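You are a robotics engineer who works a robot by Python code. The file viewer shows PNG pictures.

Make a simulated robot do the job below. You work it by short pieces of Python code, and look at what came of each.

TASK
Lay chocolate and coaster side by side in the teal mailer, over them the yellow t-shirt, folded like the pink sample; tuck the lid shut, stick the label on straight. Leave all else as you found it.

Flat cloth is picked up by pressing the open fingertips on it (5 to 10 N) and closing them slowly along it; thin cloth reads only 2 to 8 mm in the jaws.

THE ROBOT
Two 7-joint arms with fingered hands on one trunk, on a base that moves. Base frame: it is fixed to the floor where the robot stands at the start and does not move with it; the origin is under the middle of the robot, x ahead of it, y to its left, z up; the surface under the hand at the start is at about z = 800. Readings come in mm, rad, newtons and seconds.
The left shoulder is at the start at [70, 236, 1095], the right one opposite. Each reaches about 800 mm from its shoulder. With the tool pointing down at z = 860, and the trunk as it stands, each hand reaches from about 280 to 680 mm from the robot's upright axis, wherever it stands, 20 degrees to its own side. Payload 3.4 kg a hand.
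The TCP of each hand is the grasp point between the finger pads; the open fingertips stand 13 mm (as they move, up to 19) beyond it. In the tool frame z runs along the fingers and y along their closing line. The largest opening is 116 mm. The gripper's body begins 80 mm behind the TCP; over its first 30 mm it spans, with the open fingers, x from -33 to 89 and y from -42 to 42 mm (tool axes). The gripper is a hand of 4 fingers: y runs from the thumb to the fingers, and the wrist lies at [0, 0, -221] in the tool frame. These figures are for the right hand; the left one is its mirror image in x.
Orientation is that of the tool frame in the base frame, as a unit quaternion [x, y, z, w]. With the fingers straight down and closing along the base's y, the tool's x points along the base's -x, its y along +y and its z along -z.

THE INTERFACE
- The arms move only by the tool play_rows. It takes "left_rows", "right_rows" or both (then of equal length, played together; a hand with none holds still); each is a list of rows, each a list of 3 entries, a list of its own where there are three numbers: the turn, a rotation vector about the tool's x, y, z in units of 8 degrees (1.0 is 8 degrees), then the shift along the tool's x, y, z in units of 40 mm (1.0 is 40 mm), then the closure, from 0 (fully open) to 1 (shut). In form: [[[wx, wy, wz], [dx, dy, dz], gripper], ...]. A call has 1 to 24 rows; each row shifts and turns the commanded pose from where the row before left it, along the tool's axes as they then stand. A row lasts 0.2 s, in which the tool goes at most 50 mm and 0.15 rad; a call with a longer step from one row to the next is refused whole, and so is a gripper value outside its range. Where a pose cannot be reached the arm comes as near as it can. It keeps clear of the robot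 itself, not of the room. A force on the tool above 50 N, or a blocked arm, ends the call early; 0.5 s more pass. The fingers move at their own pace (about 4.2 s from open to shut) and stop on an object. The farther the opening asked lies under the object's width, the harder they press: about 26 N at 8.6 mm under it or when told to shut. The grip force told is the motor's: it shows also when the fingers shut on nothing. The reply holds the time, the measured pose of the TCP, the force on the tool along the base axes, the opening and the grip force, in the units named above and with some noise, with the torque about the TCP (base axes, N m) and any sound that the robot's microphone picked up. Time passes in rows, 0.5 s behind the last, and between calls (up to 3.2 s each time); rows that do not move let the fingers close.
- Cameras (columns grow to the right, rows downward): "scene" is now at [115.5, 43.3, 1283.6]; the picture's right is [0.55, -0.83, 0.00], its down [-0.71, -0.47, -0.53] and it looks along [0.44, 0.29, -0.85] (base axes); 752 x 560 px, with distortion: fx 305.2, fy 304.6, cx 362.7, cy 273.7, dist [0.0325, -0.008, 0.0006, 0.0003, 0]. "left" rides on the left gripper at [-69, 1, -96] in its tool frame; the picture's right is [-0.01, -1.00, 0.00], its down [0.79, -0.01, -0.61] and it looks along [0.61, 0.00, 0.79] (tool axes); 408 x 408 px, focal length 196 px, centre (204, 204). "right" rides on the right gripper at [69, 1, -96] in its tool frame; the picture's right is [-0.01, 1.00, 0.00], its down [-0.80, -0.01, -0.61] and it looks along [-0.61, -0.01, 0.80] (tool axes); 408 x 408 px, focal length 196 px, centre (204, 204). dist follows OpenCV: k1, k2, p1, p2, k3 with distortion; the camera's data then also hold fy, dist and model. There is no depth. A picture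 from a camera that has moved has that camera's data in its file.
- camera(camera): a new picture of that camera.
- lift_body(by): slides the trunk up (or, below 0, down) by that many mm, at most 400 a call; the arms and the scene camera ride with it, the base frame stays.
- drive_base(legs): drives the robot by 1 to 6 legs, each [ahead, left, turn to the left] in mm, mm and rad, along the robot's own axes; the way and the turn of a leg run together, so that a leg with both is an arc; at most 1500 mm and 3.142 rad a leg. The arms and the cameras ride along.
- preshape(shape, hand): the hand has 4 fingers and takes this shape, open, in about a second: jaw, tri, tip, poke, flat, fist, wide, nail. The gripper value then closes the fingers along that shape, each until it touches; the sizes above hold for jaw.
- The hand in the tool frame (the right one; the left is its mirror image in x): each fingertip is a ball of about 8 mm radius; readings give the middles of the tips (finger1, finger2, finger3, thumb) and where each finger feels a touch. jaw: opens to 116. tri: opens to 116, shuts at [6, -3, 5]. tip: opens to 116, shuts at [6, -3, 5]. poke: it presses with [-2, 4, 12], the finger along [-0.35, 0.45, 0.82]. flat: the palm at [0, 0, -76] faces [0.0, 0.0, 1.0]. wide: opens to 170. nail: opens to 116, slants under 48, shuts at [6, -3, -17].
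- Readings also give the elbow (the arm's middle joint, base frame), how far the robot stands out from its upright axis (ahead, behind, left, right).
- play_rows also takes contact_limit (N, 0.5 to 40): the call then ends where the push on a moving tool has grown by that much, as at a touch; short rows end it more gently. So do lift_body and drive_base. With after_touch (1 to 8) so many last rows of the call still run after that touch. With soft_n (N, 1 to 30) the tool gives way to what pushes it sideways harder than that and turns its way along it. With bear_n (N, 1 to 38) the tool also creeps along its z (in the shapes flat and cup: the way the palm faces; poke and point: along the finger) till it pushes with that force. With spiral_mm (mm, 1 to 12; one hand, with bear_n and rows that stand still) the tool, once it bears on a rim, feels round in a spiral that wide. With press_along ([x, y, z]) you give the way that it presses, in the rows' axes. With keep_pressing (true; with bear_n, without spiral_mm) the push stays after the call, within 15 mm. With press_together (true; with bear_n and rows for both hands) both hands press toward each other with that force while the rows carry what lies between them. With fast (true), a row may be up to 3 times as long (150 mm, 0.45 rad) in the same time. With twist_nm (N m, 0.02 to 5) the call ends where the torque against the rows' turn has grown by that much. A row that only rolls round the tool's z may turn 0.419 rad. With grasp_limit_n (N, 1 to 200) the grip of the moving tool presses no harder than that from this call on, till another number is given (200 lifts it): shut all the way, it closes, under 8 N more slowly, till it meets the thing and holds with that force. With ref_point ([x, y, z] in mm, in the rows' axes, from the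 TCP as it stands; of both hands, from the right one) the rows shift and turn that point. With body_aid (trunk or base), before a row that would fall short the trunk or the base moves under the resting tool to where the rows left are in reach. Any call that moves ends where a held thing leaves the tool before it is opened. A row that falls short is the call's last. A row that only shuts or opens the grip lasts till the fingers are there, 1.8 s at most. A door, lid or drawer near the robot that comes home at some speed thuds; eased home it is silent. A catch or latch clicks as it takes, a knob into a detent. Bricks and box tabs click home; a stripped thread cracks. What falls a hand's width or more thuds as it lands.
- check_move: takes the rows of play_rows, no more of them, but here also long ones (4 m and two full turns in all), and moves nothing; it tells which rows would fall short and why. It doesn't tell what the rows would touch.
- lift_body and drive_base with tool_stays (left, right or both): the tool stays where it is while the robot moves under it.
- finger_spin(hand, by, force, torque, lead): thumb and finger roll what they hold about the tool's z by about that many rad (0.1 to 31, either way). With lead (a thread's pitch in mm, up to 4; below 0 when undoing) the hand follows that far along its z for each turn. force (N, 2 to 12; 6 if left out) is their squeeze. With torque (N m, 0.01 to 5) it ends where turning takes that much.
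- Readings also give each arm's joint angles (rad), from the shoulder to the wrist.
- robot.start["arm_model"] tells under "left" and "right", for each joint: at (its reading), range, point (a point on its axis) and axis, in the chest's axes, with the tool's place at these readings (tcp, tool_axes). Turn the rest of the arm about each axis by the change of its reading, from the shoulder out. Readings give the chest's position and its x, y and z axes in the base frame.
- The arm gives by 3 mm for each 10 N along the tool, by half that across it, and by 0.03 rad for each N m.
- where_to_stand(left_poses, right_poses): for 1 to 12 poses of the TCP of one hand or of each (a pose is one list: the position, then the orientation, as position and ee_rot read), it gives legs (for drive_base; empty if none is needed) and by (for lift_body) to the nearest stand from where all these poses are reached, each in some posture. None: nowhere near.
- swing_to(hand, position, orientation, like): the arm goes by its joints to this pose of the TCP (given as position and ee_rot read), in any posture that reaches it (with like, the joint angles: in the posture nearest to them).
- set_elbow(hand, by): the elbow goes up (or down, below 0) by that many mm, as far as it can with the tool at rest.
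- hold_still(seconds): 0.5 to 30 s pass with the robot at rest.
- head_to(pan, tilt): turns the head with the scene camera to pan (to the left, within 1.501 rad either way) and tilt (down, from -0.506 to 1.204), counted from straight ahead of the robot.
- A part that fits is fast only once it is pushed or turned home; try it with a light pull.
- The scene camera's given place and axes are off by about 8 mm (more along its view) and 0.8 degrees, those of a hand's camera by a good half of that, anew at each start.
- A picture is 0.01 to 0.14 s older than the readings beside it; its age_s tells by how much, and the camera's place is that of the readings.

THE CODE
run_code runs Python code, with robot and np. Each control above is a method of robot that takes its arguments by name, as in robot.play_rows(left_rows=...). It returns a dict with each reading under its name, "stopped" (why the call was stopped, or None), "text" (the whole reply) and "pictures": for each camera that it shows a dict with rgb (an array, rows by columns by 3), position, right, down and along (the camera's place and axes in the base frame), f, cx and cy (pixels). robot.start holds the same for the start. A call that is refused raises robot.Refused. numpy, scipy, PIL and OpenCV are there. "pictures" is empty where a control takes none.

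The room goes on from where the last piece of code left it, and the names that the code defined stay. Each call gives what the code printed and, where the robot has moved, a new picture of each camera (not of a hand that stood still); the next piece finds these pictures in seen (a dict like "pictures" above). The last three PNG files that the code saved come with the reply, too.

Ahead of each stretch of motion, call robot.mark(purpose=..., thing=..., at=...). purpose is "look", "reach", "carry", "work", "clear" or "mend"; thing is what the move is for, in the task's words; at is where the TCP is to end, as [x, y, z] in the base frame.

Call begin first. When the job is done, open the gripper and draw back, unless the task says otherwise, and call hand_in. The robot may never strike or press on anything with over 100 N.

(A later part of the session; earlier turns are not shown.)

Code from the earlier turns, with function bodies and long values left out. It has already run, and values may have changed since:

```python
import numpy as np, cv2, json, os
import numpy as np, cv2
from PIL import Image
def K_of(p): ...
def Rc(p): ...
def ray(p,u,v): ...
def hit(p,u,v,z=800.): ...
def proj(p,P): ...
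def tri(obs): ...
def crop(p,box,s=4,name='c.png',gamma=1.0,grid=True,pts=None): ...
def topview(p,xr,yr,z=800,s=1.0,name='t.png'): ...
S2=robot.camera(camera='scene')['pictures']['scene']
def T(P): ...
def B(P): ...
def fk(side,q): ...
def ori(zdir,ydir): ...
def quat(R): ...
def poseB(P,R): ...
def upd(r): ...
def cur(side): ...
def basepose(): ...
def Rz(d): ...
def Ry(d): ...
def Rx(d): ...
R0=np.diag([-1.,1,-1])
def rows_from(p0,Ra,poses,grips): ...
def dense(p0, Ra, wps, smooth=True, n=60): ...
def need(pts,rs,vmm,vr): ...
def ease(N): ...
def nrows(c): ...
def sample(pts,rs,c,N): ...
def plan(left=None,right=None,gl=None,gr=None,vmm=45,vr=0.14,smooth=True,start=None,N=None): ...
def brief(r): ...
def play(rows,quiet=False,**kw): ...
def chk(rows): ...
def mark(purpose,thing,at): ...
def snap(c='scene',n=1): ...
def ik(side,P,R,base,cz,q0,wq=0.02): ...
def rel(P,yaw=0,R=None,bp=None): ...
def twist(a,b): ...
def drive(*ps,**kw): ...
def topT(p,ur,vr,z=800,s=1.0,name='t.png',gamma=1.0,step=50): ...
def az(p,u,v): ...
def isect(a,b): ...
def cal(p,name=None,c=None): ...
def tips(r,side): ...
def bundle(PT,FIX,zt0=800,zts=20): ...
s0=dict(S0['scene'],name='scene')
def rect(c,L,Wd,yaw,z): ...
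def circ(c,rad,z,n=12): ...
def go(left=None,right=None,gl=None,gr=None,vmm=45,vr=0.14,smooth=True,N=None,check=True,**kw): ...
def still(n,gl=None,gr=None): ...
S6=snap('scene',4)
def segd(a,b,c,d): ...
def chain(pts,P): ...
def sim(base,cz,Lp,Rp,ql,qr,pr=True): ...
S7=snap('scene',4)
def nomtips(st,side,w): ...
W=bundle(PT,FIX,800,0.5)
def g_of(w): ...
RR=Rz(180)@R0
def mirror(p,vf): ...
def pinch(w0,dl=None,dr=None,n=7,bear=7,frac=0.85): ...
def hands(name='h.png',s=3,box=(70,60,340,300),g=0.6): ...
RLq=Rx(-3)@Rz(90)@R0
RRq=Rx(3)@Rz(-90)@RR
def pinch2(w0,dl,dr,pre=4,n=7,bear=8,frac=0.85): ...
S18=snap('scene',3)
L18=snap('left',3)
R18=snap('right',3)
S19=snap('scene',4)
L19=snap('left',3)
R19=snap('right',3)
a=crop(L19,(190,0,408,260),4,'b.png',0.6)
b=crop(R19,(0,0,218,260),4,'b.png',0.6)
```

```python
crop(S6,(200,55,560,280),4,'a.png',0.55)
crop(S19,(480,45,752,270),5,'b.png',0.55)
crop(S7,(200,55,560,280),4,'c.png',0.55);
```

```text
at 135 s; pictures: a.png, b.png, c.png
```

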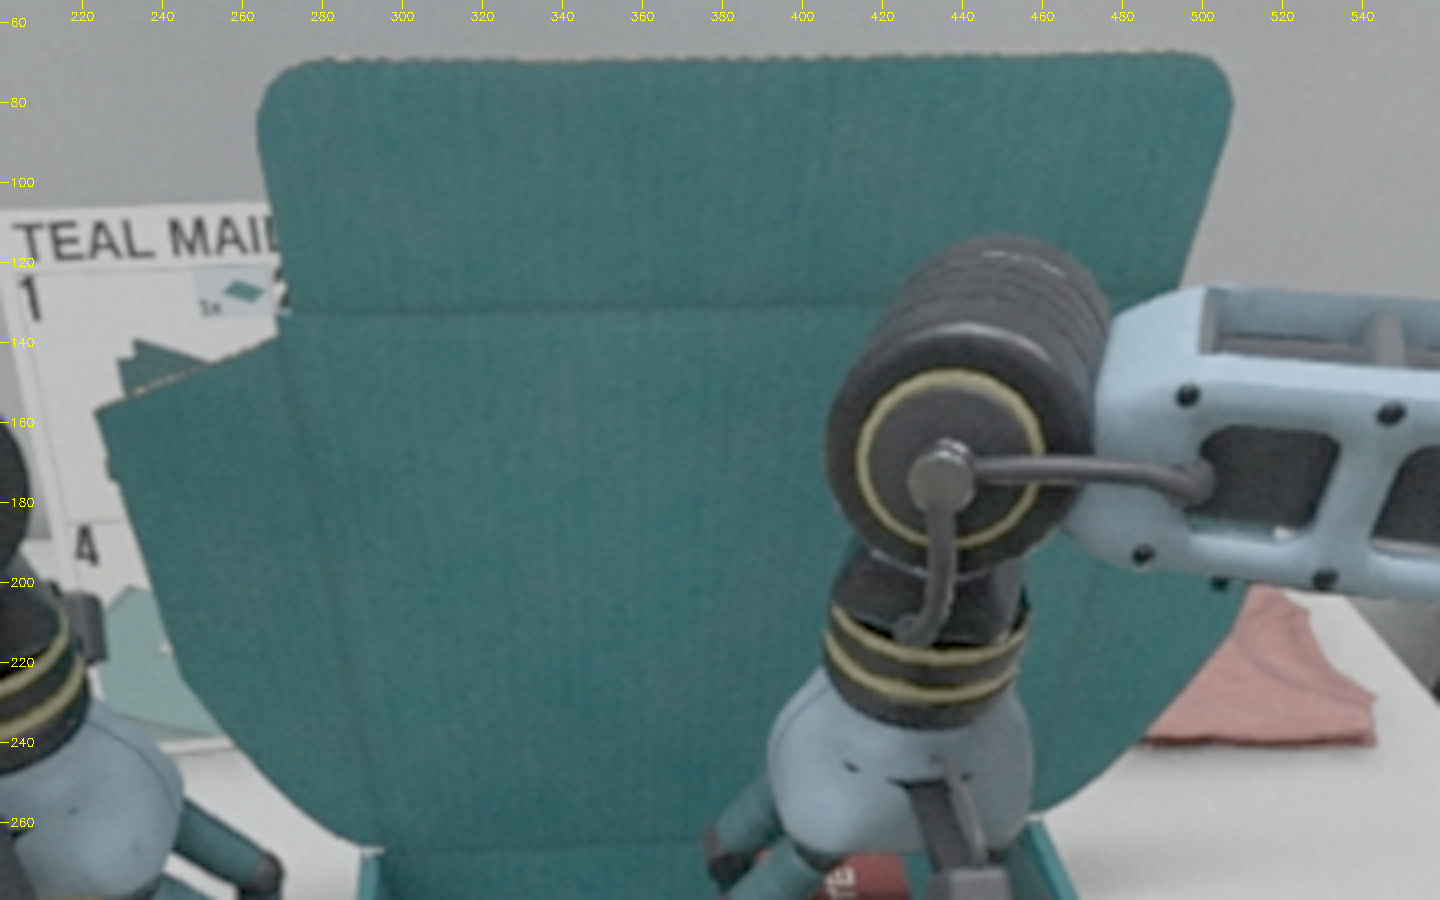

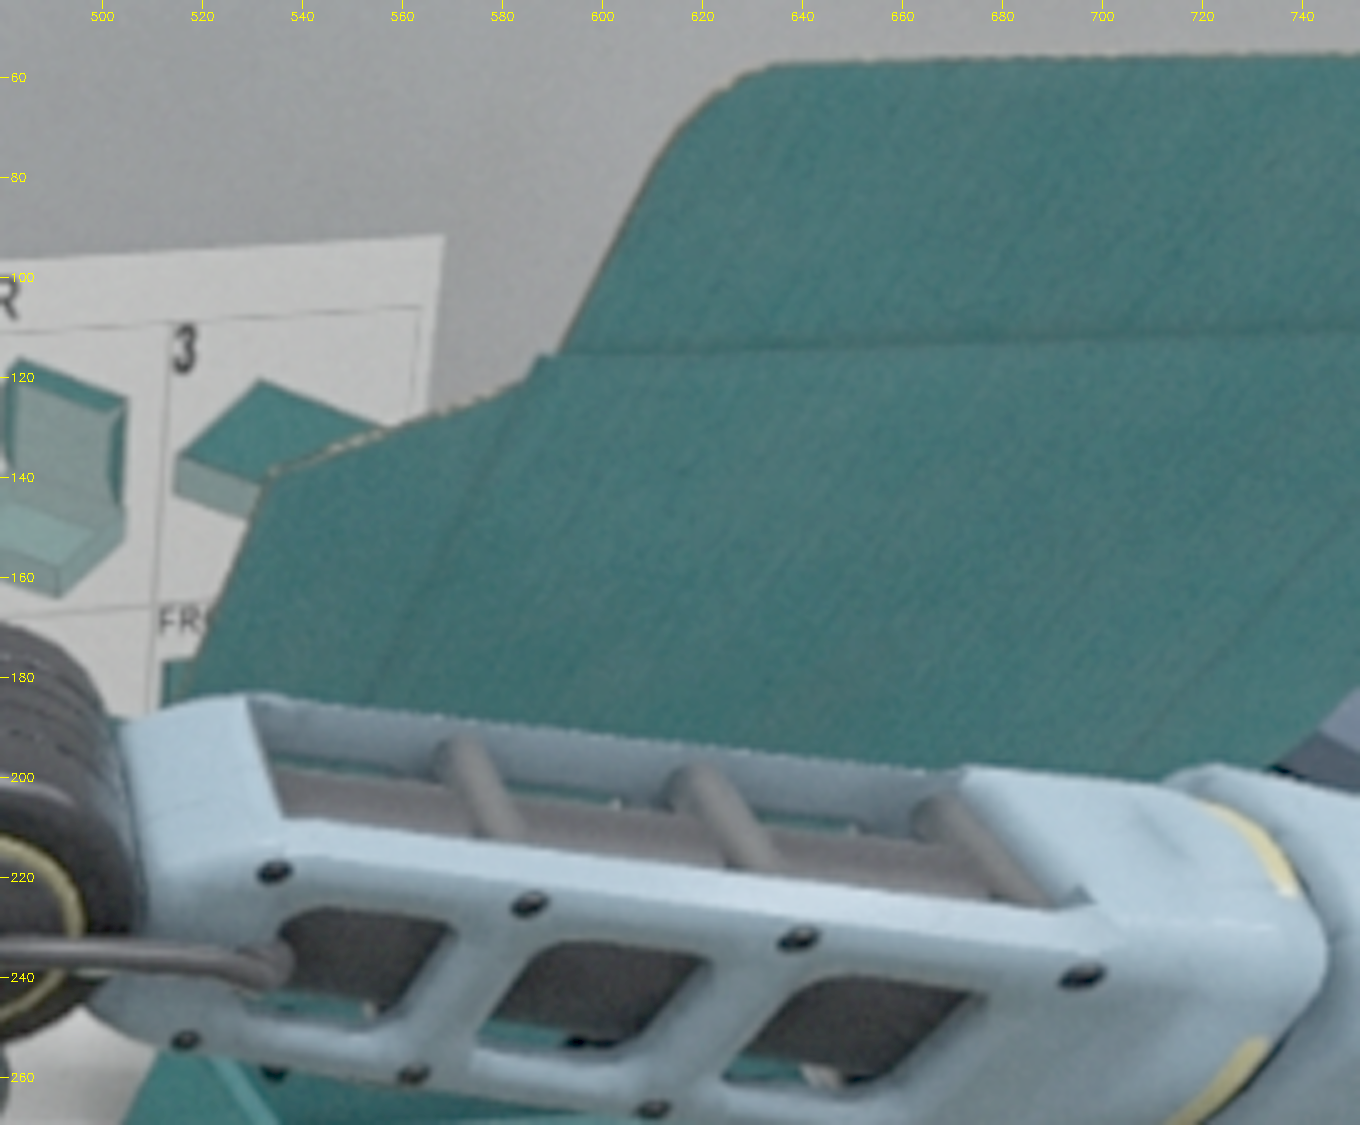

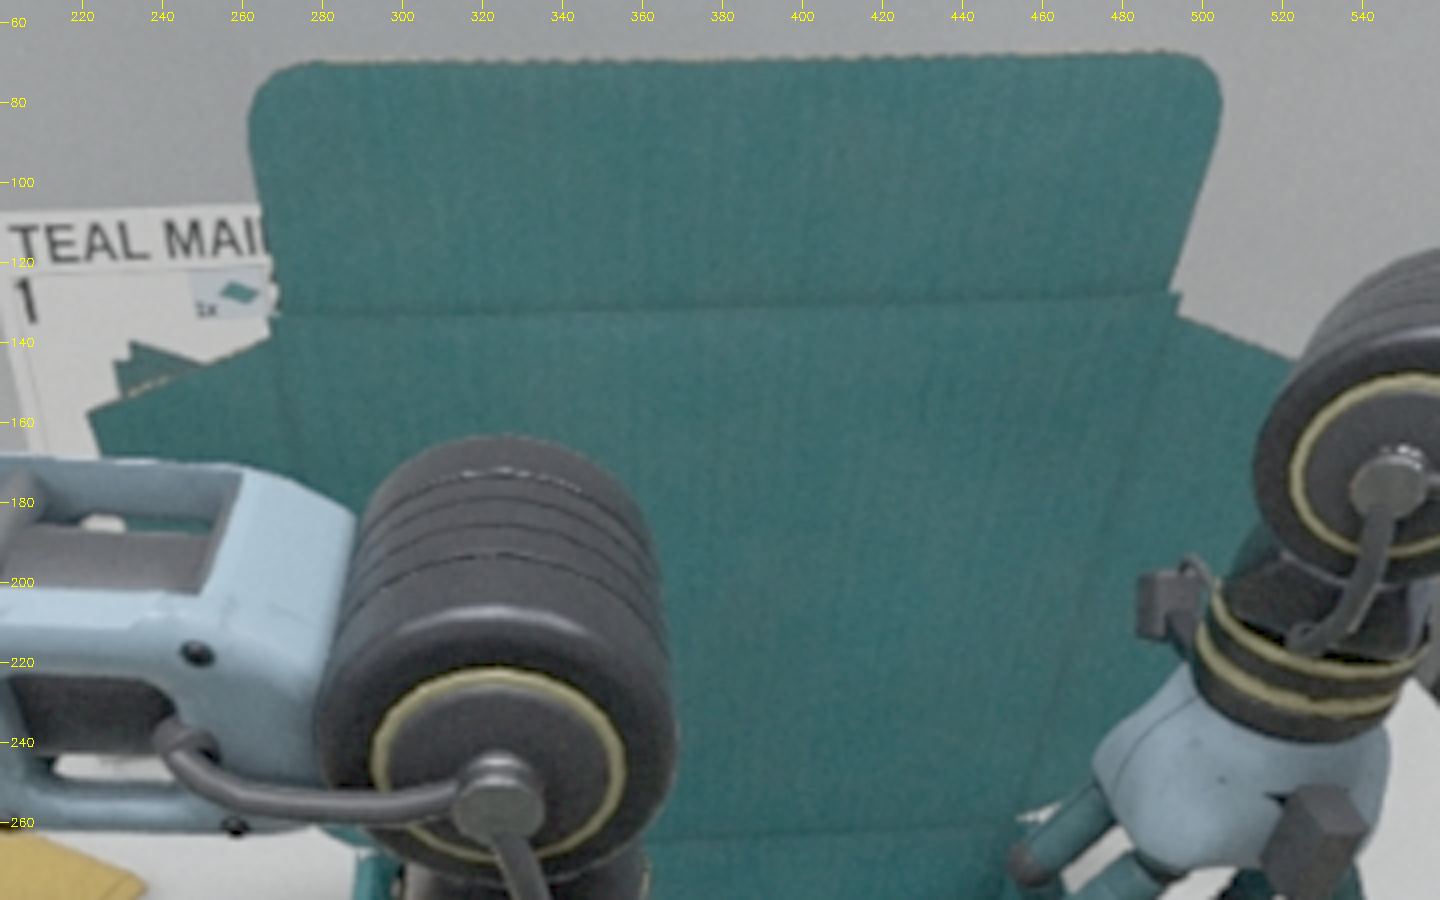

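```python
def t3(*obs):
    X,e=tri([(cal(p),u,v) for p,u,v in obs]); return T(X),np.round(e,1)
def onplane(p,u,v,P0,n):
    p=cal(p); o=T(p['position']); d=T(ray(p,u,v)); return o+d*((np.array(P0)-o)@n)/(d@n)
print('lid TL',t3((S6,268.5,133),(S19,587,115.5),(S7,266.5,133.5),(S2,566,224)))
print('tuck L',t3((S6,272,133),(S19,591.5,115.3),(S2,571.5,224)))
print('flapL tip',t3((S6,222.8,157.5),(S19,532.5,139),(S7,220.7,158)))
print('flapL root',t3((S6,269,138.5),(S19,584.5,120)))
print('tuck top L',t3((S6,279,69.5),(S19,634,57.5),(S2,608,176.5)))
TL=t3((S6,268.5,133),(S19,587,115.5),(S2,566,224))[0]
H=np.array([581,0,877.]); a=np.array([TL[0]-H[0],0,TL[2]-H[2]]); Ll=np.linalg.norm(a); a/=Ll; n=np.array([a[2],0,-a[0]]); print('len',Ll,'lean',np.degrees(np.arctan2(a[0],a[2])))
for nm,(p,u,v) in dict(TR=(S7,495,127.8),tuckR=(S7,492,127.8),hingeL=(S6,295.5,267),hingeR=(S7,453.5,259),fL1=(S6,245,225),fL2=(S6,262,245),fL3=(S6,283,263.5),fLtip=(S6,222.8,157.5),fRtip=(s0,613,69),tt=(S6,380,69),ttl=(S6,263.5,85),ttr=(S6,508,80),
    fR1=(S6,511,207),fR2=(S6,485,240.5),fR3=(S6,465,256.5),creaseL=(S6,283,200)).items():
    P=onplane(p,u,v,H,n); print(nm,P,'s',round((P-H)@a,1))
```

```text
lid TL (array([ 581.48,  188.87, 1133.05]), array([0.4, 1.1, 0.6, 1.1]))
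tuck L (array([ 580.15,  183.45, 1134.39]), array([1.1, 0.3, 0.7]))
flapL tip (array([ 582.36,  257.94, 1100.96]), array([0.7, 1.3, 0.6]))
flapL root (array([ 581.41,  189.31, 1126.84]), array([1.1, 1.1]))
tuck top L (array([ 581.23,  164.92, 1204.01]), array([3.5, 0.7, 3.3]))
len 256.2058624705997 lean 0.06387006530126879
TR [ 581.29 -127.83 1132.69] s 255.7
tuckR [ 581.29 -123.46 1132.83] s 255.8
hingeL [581.   189.43 880.74] s 3.7
hingeR [ 581.   -127.15  879.9 ] s 2.9
fL1 [581.12 257.72 984.65] s 107.7
fL2 [581.07 239.89 939.72] s 62.7
fL3 [581.02 211.35 891.74] s 14.7
fLtip [ 581.25  257.51 1100.72] s 223.7
fRtip [ 581.25 -195.88 1101.02] s 224.0
tt [ 581.36   42.13 1204.32] s 327.3
ttl [ 581.35  182.64 1188.57] s 311.6
ttr [ 581.35 -121.57 1190.56] s 313.6
fR1 [ 581.14 -198.57  999.01] s 122.0
fR2 [ 581.05 -175.39  925.2 ] s 48.2
fR3 [ 581.01 -146.73  885.59] s 8.6
creaseL [ 581.17  187.46 1030.07] s 153.1
at 135 s; pictures: none, as the robot has not moved
```

```python
RLs=Rx(-6)@R0; RRs=Rx(6)@RR
mark("reach","yellow t-shirt",[327,512,817])
c=chk(plan(left=[([327,644,816],RLs)],right=[([327,521,816],RRs)]))
r=go(left=[([330,660,865],RLs),([327,654,824],RLs)],right=[([330,505,865],RRs),([327,511,824],RRs)],gl=g_of(35),gr=g_of(35),vmm=30,quiet=True)
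r=play(still(9,g_of(35),g_of(35)),bear_n=8)
hands(box=(70,60,340,300))
```

```text
3 rows: every row is in reach
left fingertips at the last pose, as now bent (base frame): [[97.0, 744.0, 809.0], [61.0, 731.0, 810.0], [77.0, 688.0, 815.0], [113.0, 701.0, 814.0]]
right fingertips at the last pose, as now bent (base frame): [[155.0, 586.0, 809.0], [120.0, 573.0, 809.0], [104.0, 616.0, 815.0], [140.0, 629.0, 814.0]]
6 rows: every row is in reach
left fingertips at the last pose, as now bent (base frame): [[94.0, 753.0, 817.0], [58.0, 741.0, 818.0], [74.0, 698.0, 823.0], [109.0, 710.0, 822.0]]
right fingertips at the last pose, as now bent (base frame): [[159.0, 577.0, 817.0], [123.0, 564.0, 817.0], [108.0, 607.0, 823.0], [143.0, 620.0, 822.0]]
t 139.9 stopped None base [-17.07 581.05   0.  ] chest z 1095.0
  left [326.11 652.93 817.6 ] z [-0.   -0.11 -0.99] y [-0.    0.99 -0.11] F [-0.56  1.38  7.5 ] w 34.6 gf 0.1 q [1.679, 0.689, -1.873, 2.217, -1.639, 1.225, -0.056] elb [ 281.  970. 1111.]
  right [326.35 511.68 817.1 ] z [ 0.01  0.11 -0.99] y [ 0.   -0.99 -0.11] F [-0.5   0.08  6.3 ] w 35.6 gf 0.0 q [1.52, 0.709, -1.723, 2.218, -1.717, 1.337, -0.045] elb [ 282.  188. 1079.]
   > left_mean force: [0.05, 0.55, 4.98]
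   > right_mean force: [0.08, 0.11, 4.0]
   > left joints allow a turn about the tool's z of: [2.793, -2.967]
   > right joints allow a turn about the tool's z of: [3.142, -2.967]
at 140 s; pictures: scene, right, left, h.png
```

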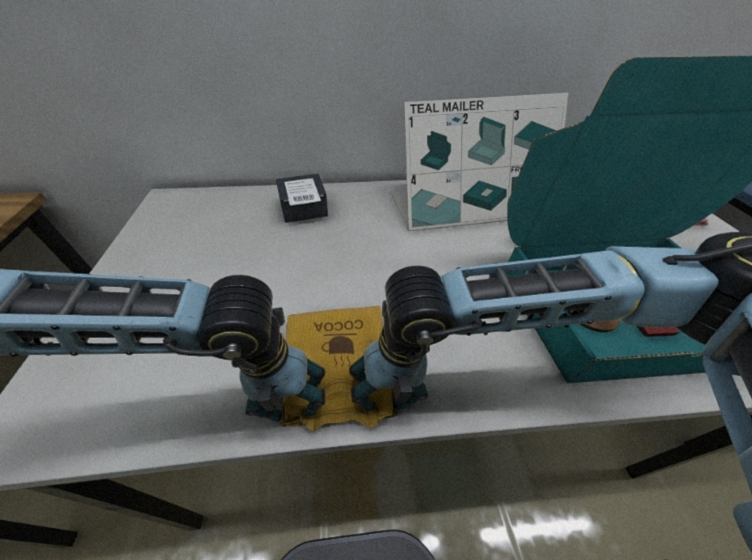

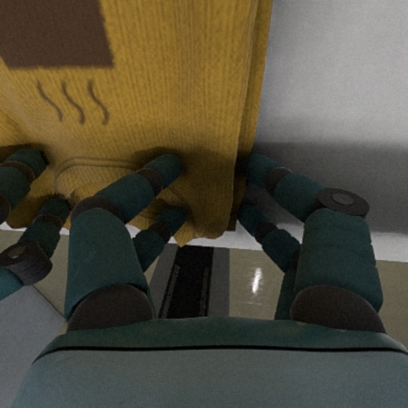

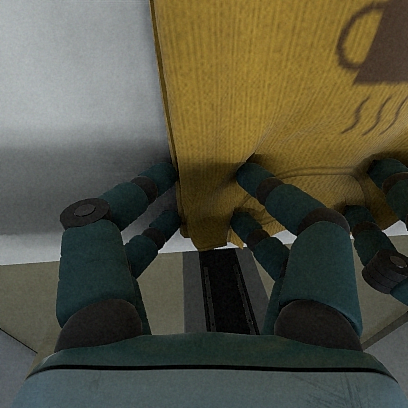

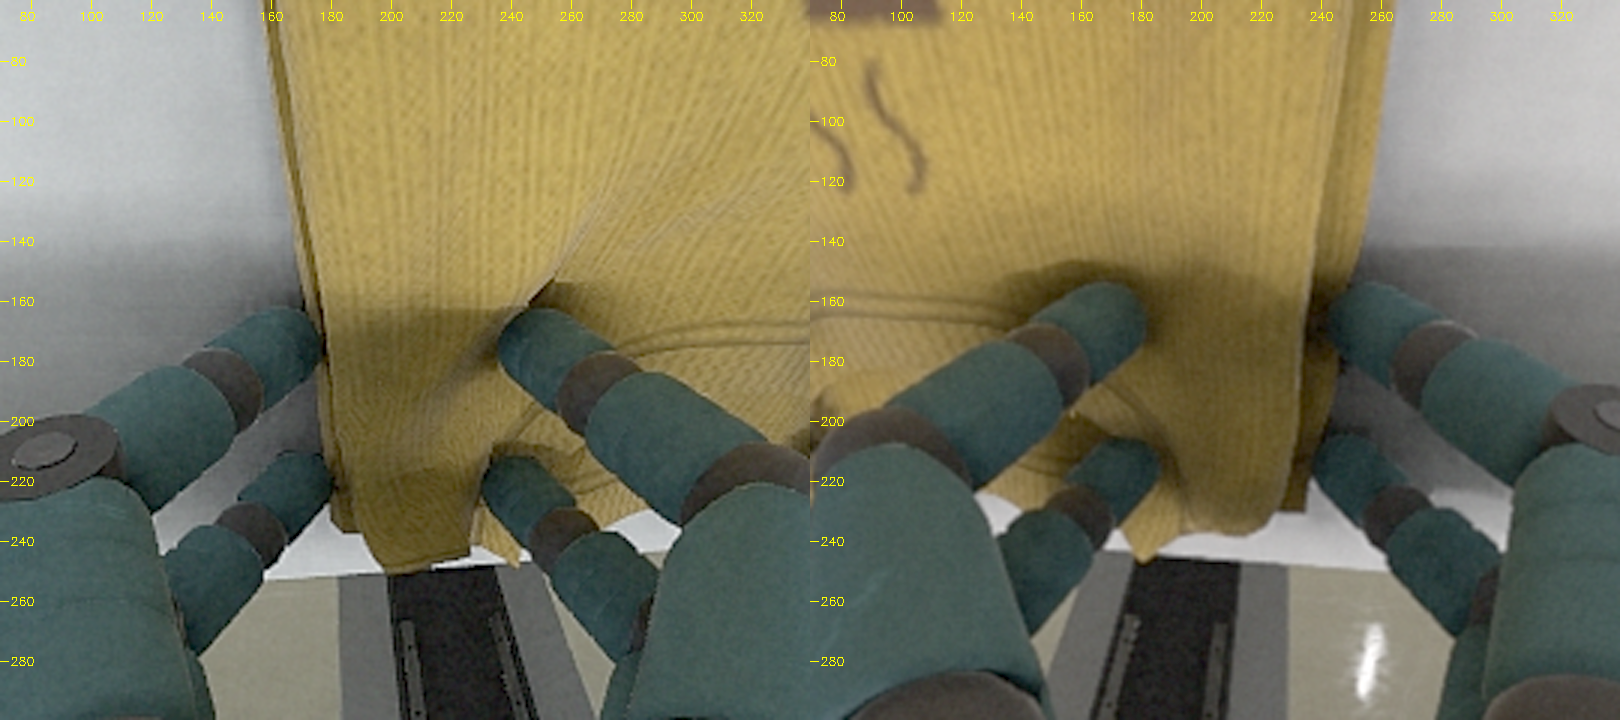

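```python
mark("reach","yellow t-shirt",[327,520,815])
n=8; gs=list(np.linspace(g_of(35),1,n+1)[1:])
rw=[[[0,0,0],[0,0,0],float(g_of(35))]]*2+[[[0,0,0],[0,-8.5/n/40,2.0/n/40],float(g)] for g in gs]+[[[0,0,0],[0,0,0],1.0]]*2
r=play(dict(left_rows=rw,right_rows=rw),bear_n=8)
print(r['left_fingertips'],r['right_fingertips'])
hands(box=(70,60,340,300))
crop(snap('scene',2),(220,280,460,460),5,'a.png',0.7);
```

```text
t 142.7 stopped None base [-17.07 581.05   0.  ] chest z 1095.0
  left [325.97 644.04 817.4 ] z [-0.   -0.1  -0.99] y [-0.    0.99 -0.1 ] F [1.04 1.11 6.8 ] w 17.2 gf 26.2 q [1.674, 0.649, -1.864, 2.197, -1.637, 1.232, -0.033] elb [ 287.  961. 1111.]
  right [327.34 520.26 816.1 ] z [ 0.01  0.1  -0.99] y [ 0.   -0.99 -0.1 ] F [-0.06 -2.21  8.5 ] w 18.4 gf 26.2 q [1.517, 0.67, -1.721, 2.196, -1.719, 1.342, -0.028] elb [ 287.  197. 1078.]
   > left_mean force: [-0.02, 1.87, 8.72]
   > right_mean force: [0.58, -1.91, 7.6]
   > left joints allow a turn about the tool's z of: [2.967, -2.967]
   > right joints allow a turn about the tool's z of: [2.967, -2.967]
[[-19.2, 7.1, 0.3], [19.2, 8.6, 0.9], [18.4, -9.8, 1.6], [-19.6, -12.0, 2.2]] [[19.3, 6.8, -0.1], [-19.1, 8.9, 1.6], [-18.9, -10.7, 2.3], [18.4, -12.5, 2.0]]
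at 143 s; pictures: scene, right, left, h.png, a.png
```

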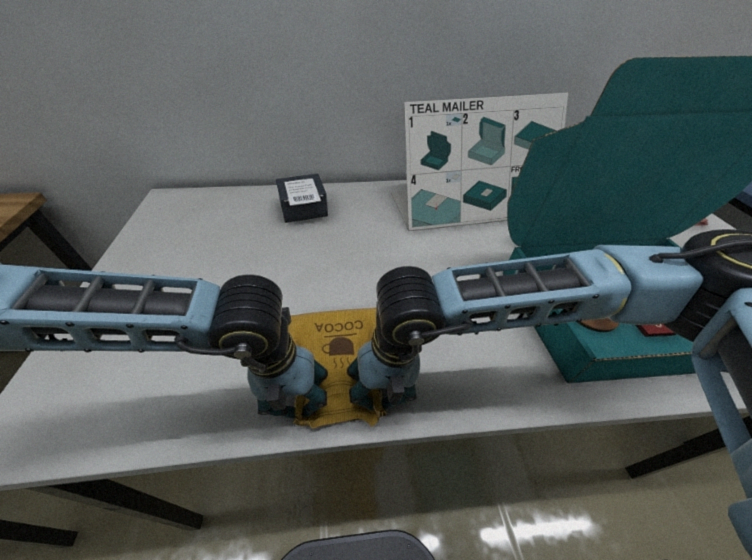

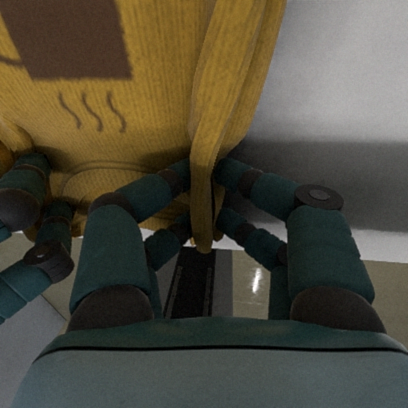

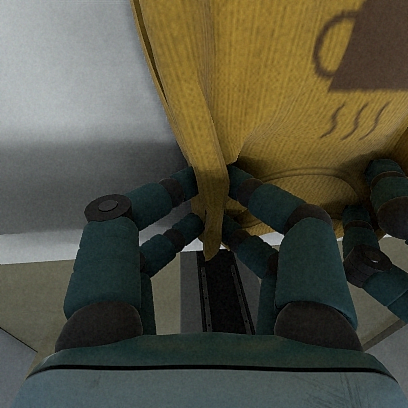

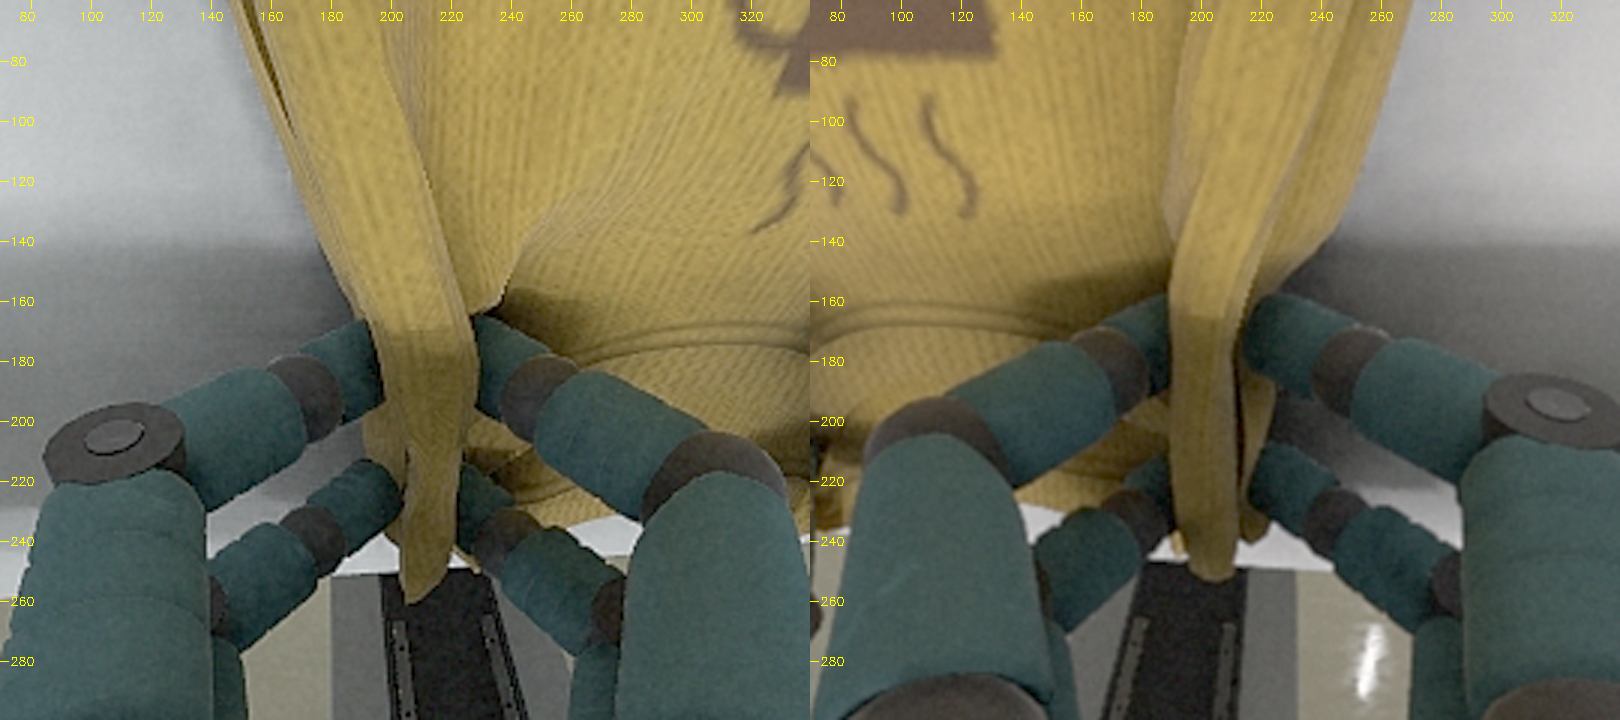

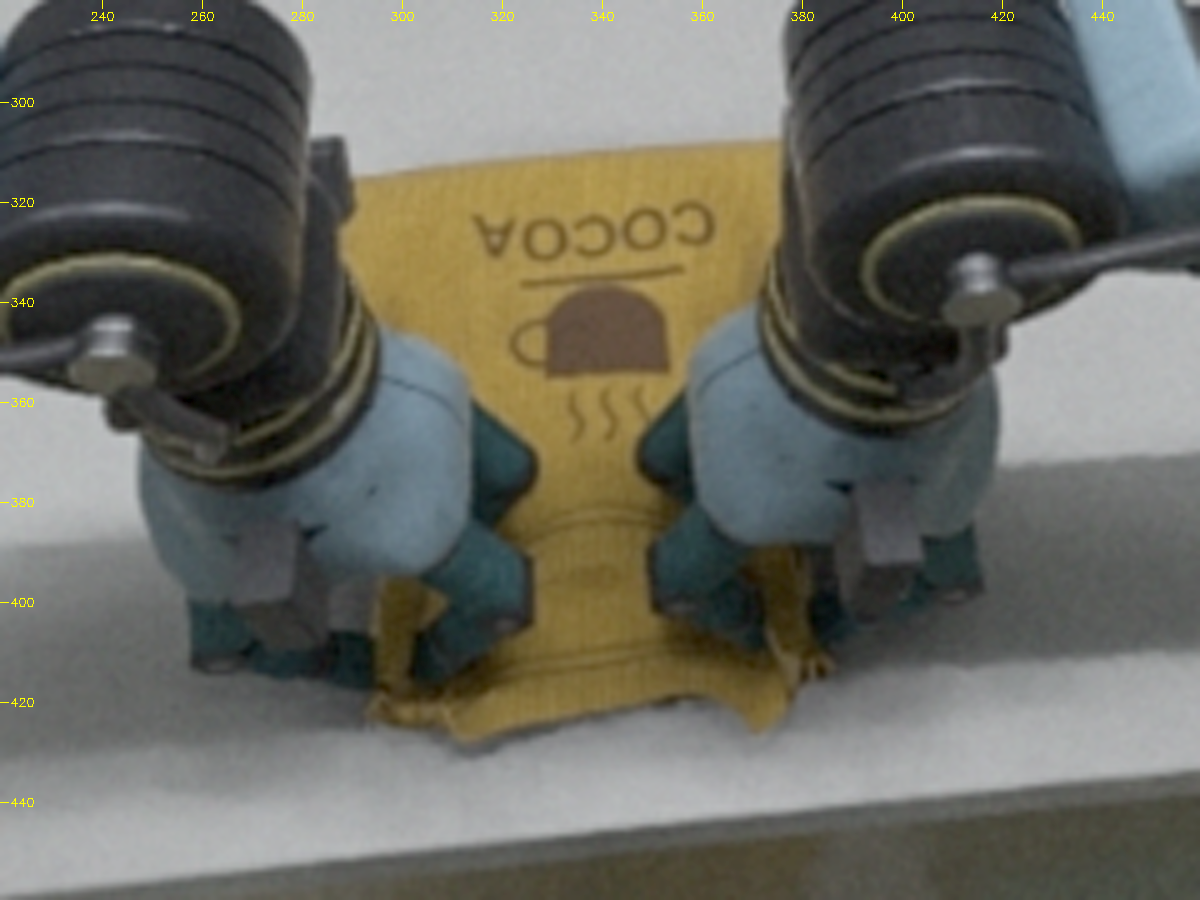

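```python
mark("carry","yellow t-shirt",[400,520,950])
r=go(left=[([330,644,850],RLs),([365,644,915],RLs)],right=[([330,520,850],RRs),([365,520,915],RRs)],vmm=18)
hands(box=(30,0,380,300),s=2)
crop(snap('scene',2),(220,250,460,460),5,'a.png',0.7);
```

```text
7 rows: every row is in reach
left fingertips at the last pose, as now bent (base frame): [[139.0, 743.0, 911.0], [103.0, 731.0, 910.0], [109.0, 714.0, 911.0], [146.0, 725.0, 911.0]]
right fingertips at the last pose, as now bent (base frame): [[186.0, 613.0, 911.0], [151.0, 599.0, 910.0], [144.0, 618.0, 911.0], [178.0, 631.0, 911.0]]
t 144.6 stopped None base [-17.07 581.05   0.  ] chest z 1095.0
  left [365.33 644.34 911.9 ] z [-0.01 -0.1  -0.99] y [-0.    0.99 -0.1 ] F [-0.36 -0.4  -0.9 ] w 16.9 gf 25.6 q [1.805, 0.653, -1.681, 2.066, -1.372, 1.412, -0.18] elb [ 282.  960. 1146.]
  right [364.96 520.44 912.1 ] z [-0.01  0.1  -0.99] y [-0.   -0.99 -0.1 ] F [-0.8   0.72 -0.3 ] w 18.2 gf 25.9 q [1.66, 0.651, -1.534, 2.066, -1.447, 1.513, -0.148] elb [ 290.  202. 1117.]
   > left joints allow a turn about the tool's z of: [2.793, -3.665]
   > right joints allow a turn about the tool's z of: [3.142, -2.793]
at 146 s; pictures: scene, right, left, h.png, a.png
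```

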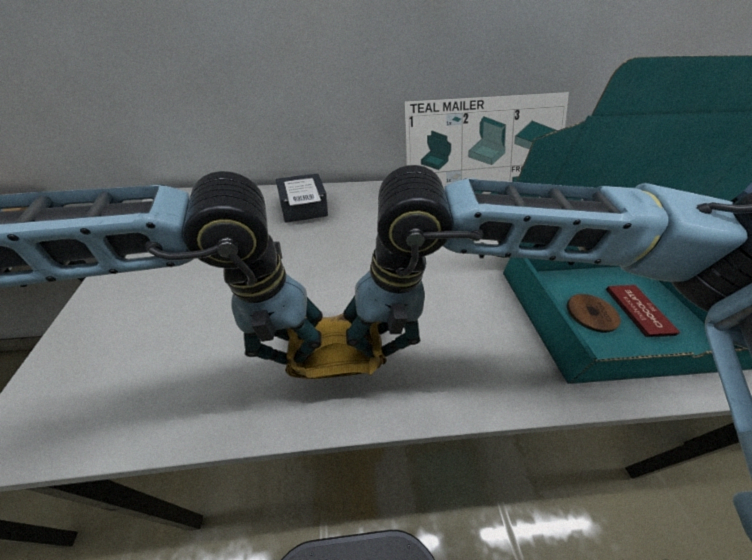

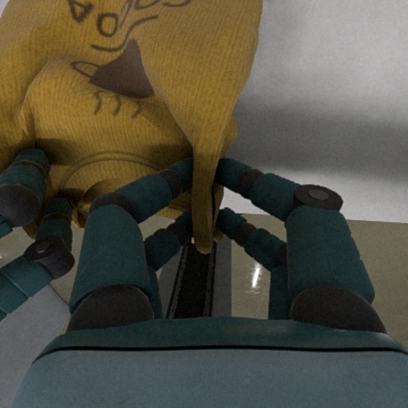

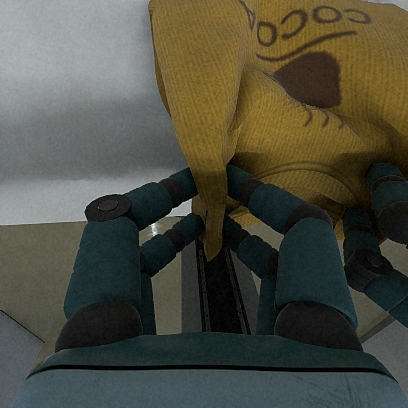

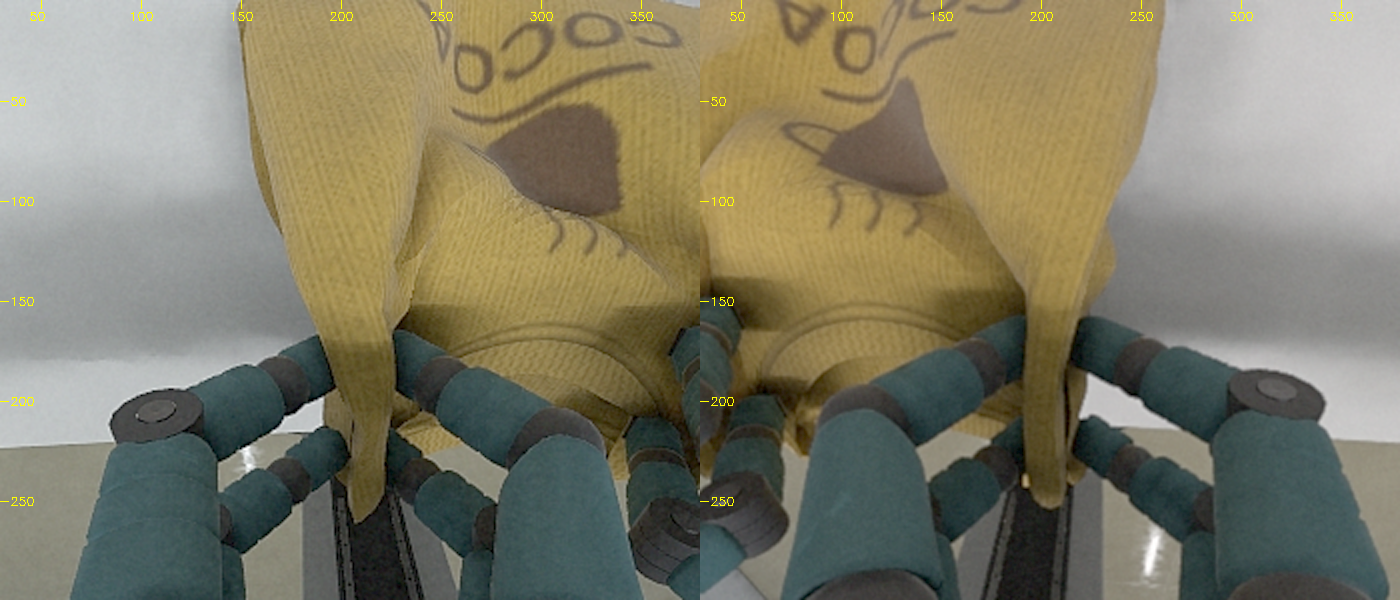

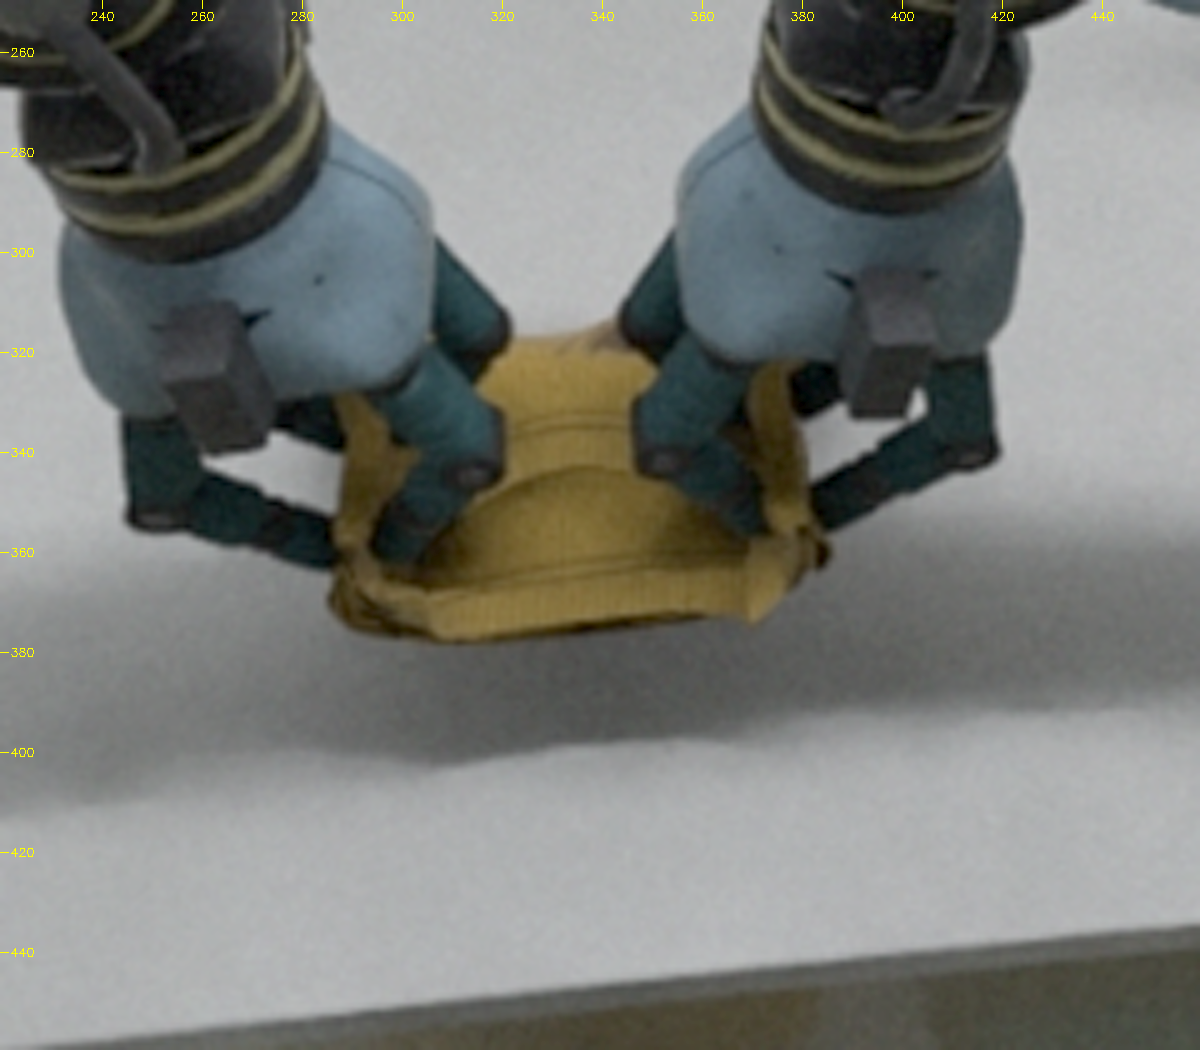

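```python
mark("carry","yellow t-shirt",[420,520,1085])
r=go(left=[([420,645,935],Ry(-8)@RLs)],right=[([420,519,935],Ry(-8)@RRs)],vmm=20,quiet=True)
r=upd(robot.lift_body(by=150)); brief(r)
L20=snap('left',3); R20=snap('right',3); S20=snap('scene',3)
a=crop(L20,(0,0,408,330),2,'h.png',0.6); b=crop(R20,(0,0,408,330),2,'h.png',0.6); Image.fromarray(np.hstack([a,b])).save('h.png')
crop(S20,(200,220,480,480),4,'a.png',0.7);
```

```text
3 rows: every row is in reach
left fingertips at the last pose, as now bent (base frame): [[190.0, 762.0, 937.0], [155.0, 750.0, 931.0], [161.0, 733.0, 932.0], [197.0, 744.0, 937.0]]
right fingertips at the last pose, as now bent (base frame): [[238.0, 631.0, 937.0], [203.0, 616.0, 931.0], [196.0, 635.0, 932.0], [231.0, 648.0, 937.0]]
t 150.2 stopped None base [-17.07 581.05   0.  ] chest z 1243.5
  left [ 419.56  644.56 1083.7 ] z [ 0.14 -0.11 -0.98] y [ 0.02  0.99 -0.11] F [-0.65 -0.62 -0.7 ] w 16.9 gf 26.0 q [1.862, 0.63, -1.689, 1.972, -1.447, 1.391, -0.248] elb [ 282.  955. 1309.]
  right [ 419.53  519.26 1084.3 ] z [ 0.14  0.1  -0.98] y [ 0.01 -0.99 -0.1 ] F [ 0.36  0.4  -0.5 ] w 18.2 gf 26.2 q [1.724, 0.628, -1.543, 1.969, -1.525, 1.499, -0.227] elb [ 291.  207. 1281.]
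at 150 s; pictures: scene, right, left, h.png, a.png
```

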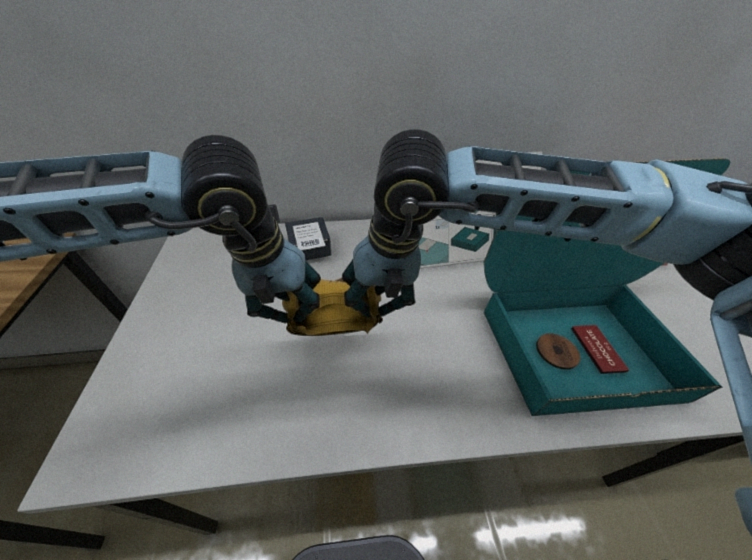

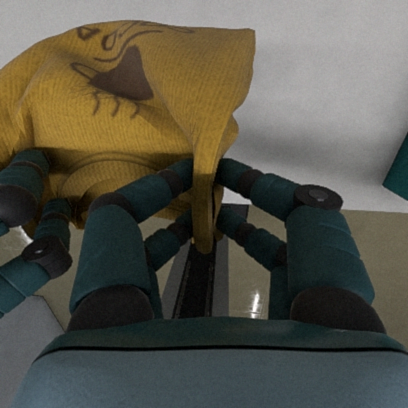

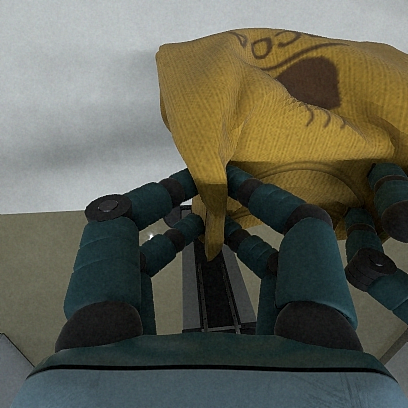

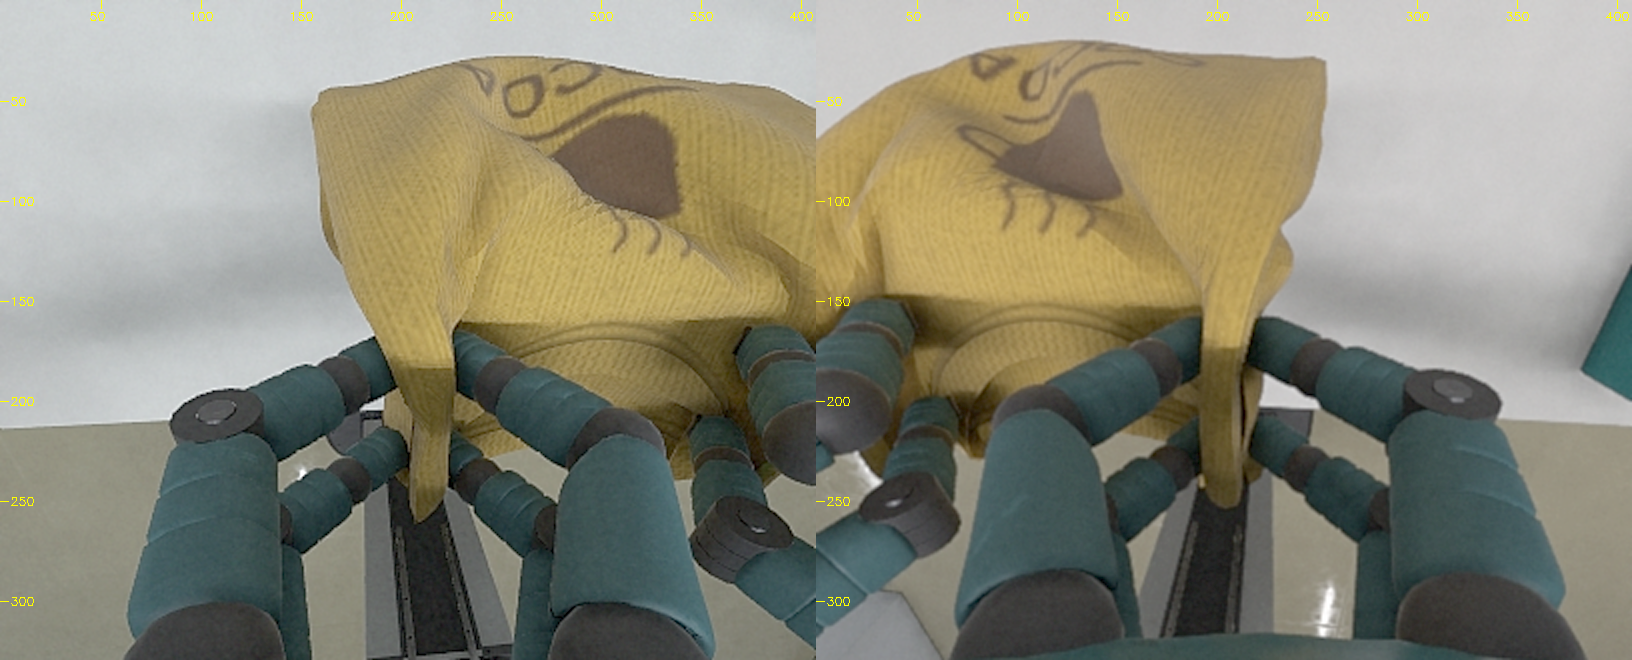

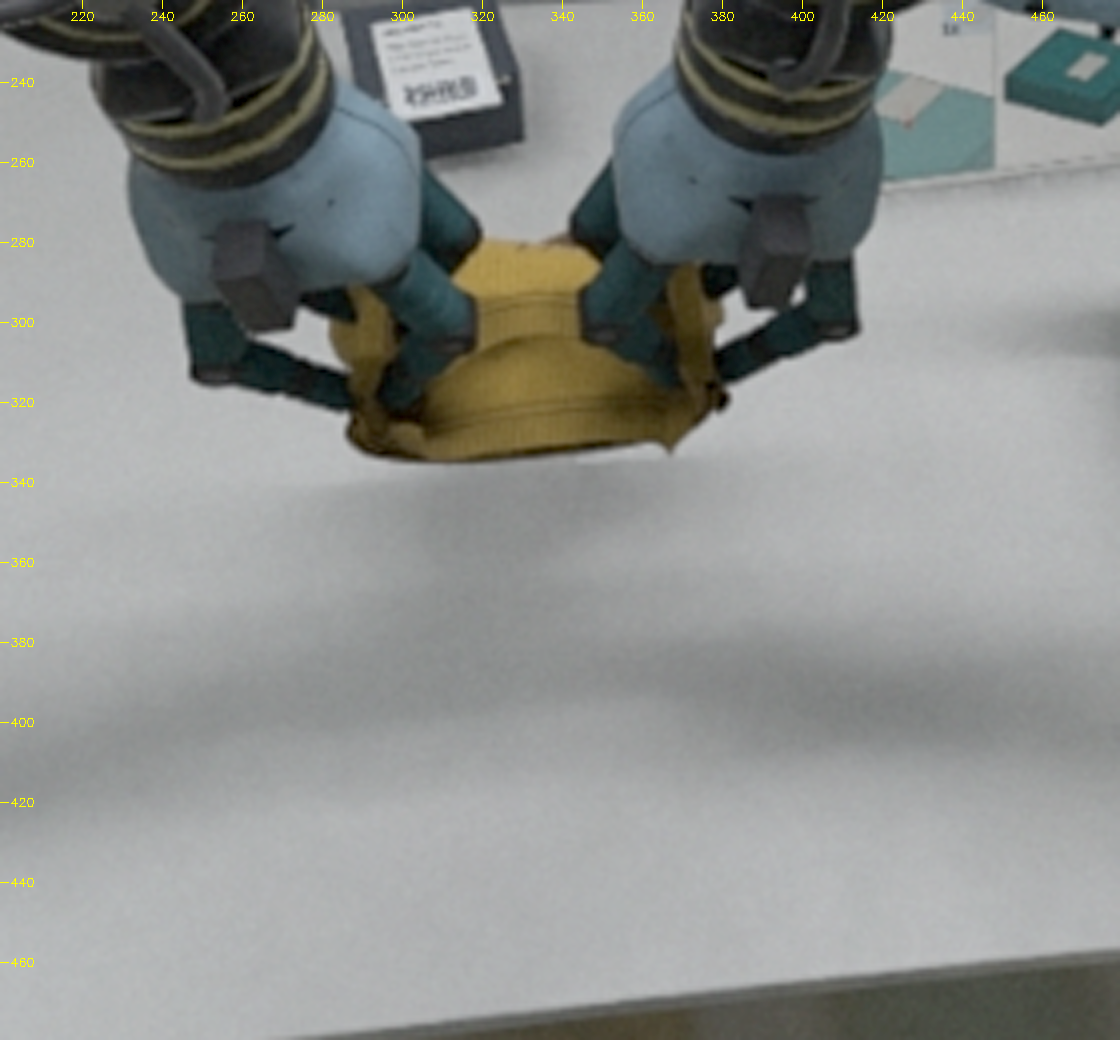

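```python
print('O',t3((L20,260,48),(R20,111,40)),'cup',t3((L20,338,106),(R20,153,95)),'A',t3((L20,241,39),(R20,87,33)))
mark("carry","yellow t-shirt",[425,-32,1085])
r=drive([-12,30,0])
L21=snap('left',3); R21=snap('right',3); S21=snap('scene',3)
a=crop(L21,(0,0,408,330),2,'h.png',0.6); b=crop(R21,(0,0,408,330),2,'h.png',0.6); Image.fromarray(np.hstack([a,b])).save('h.png')
BP=B(np.array([W[k] for k in ('FLt','FLb','FRt','FRb','BRt','BRin')]))
crop(S21,(200,200,520,480),4,'a.png',0.7,pts=proj(cal(S21),BP));
```

```text
O (array([ 510.53,  599.2 , 1018.91]), array([0.5, 0.5])) cup (array([ 475.68,  558.05, 1060.68]), array([0.9, 0.9])) A (array([ 514.26,  614.39, 1022.31]), array([0.2, 0.2]))
t 153.9 stopped None base [-9.44 38.21  0.01] chest z 1243.4
  left [ 426.21  105.16 1084.3 ] z [ 0.14 -0.11 -0.98] y [ 0.01  0.99 -0.11] F [-0.61 -0.21  0.  ] w 16.9 gf 25.8 q [1.862, 0.63, -1.689, 1.97, -1.447, 1.393, -0.25] elb [ 287.  414. 1309.]
  right [ 426.44  -20.88 1085.2 ] z [ 0.14  0.1  -0.99] y [ 0.02 -0.99 -0.1 ] F [0.29 0.21 0.3 ] w 18.2 gf 26.2 q [1.726, 0.628, -1.541, 1.967, -1.525, 1.501, -0.229] elb [ 298. -334. 1281.]
at 156 s; pictures: scene, right, left, h.png, a.png
```

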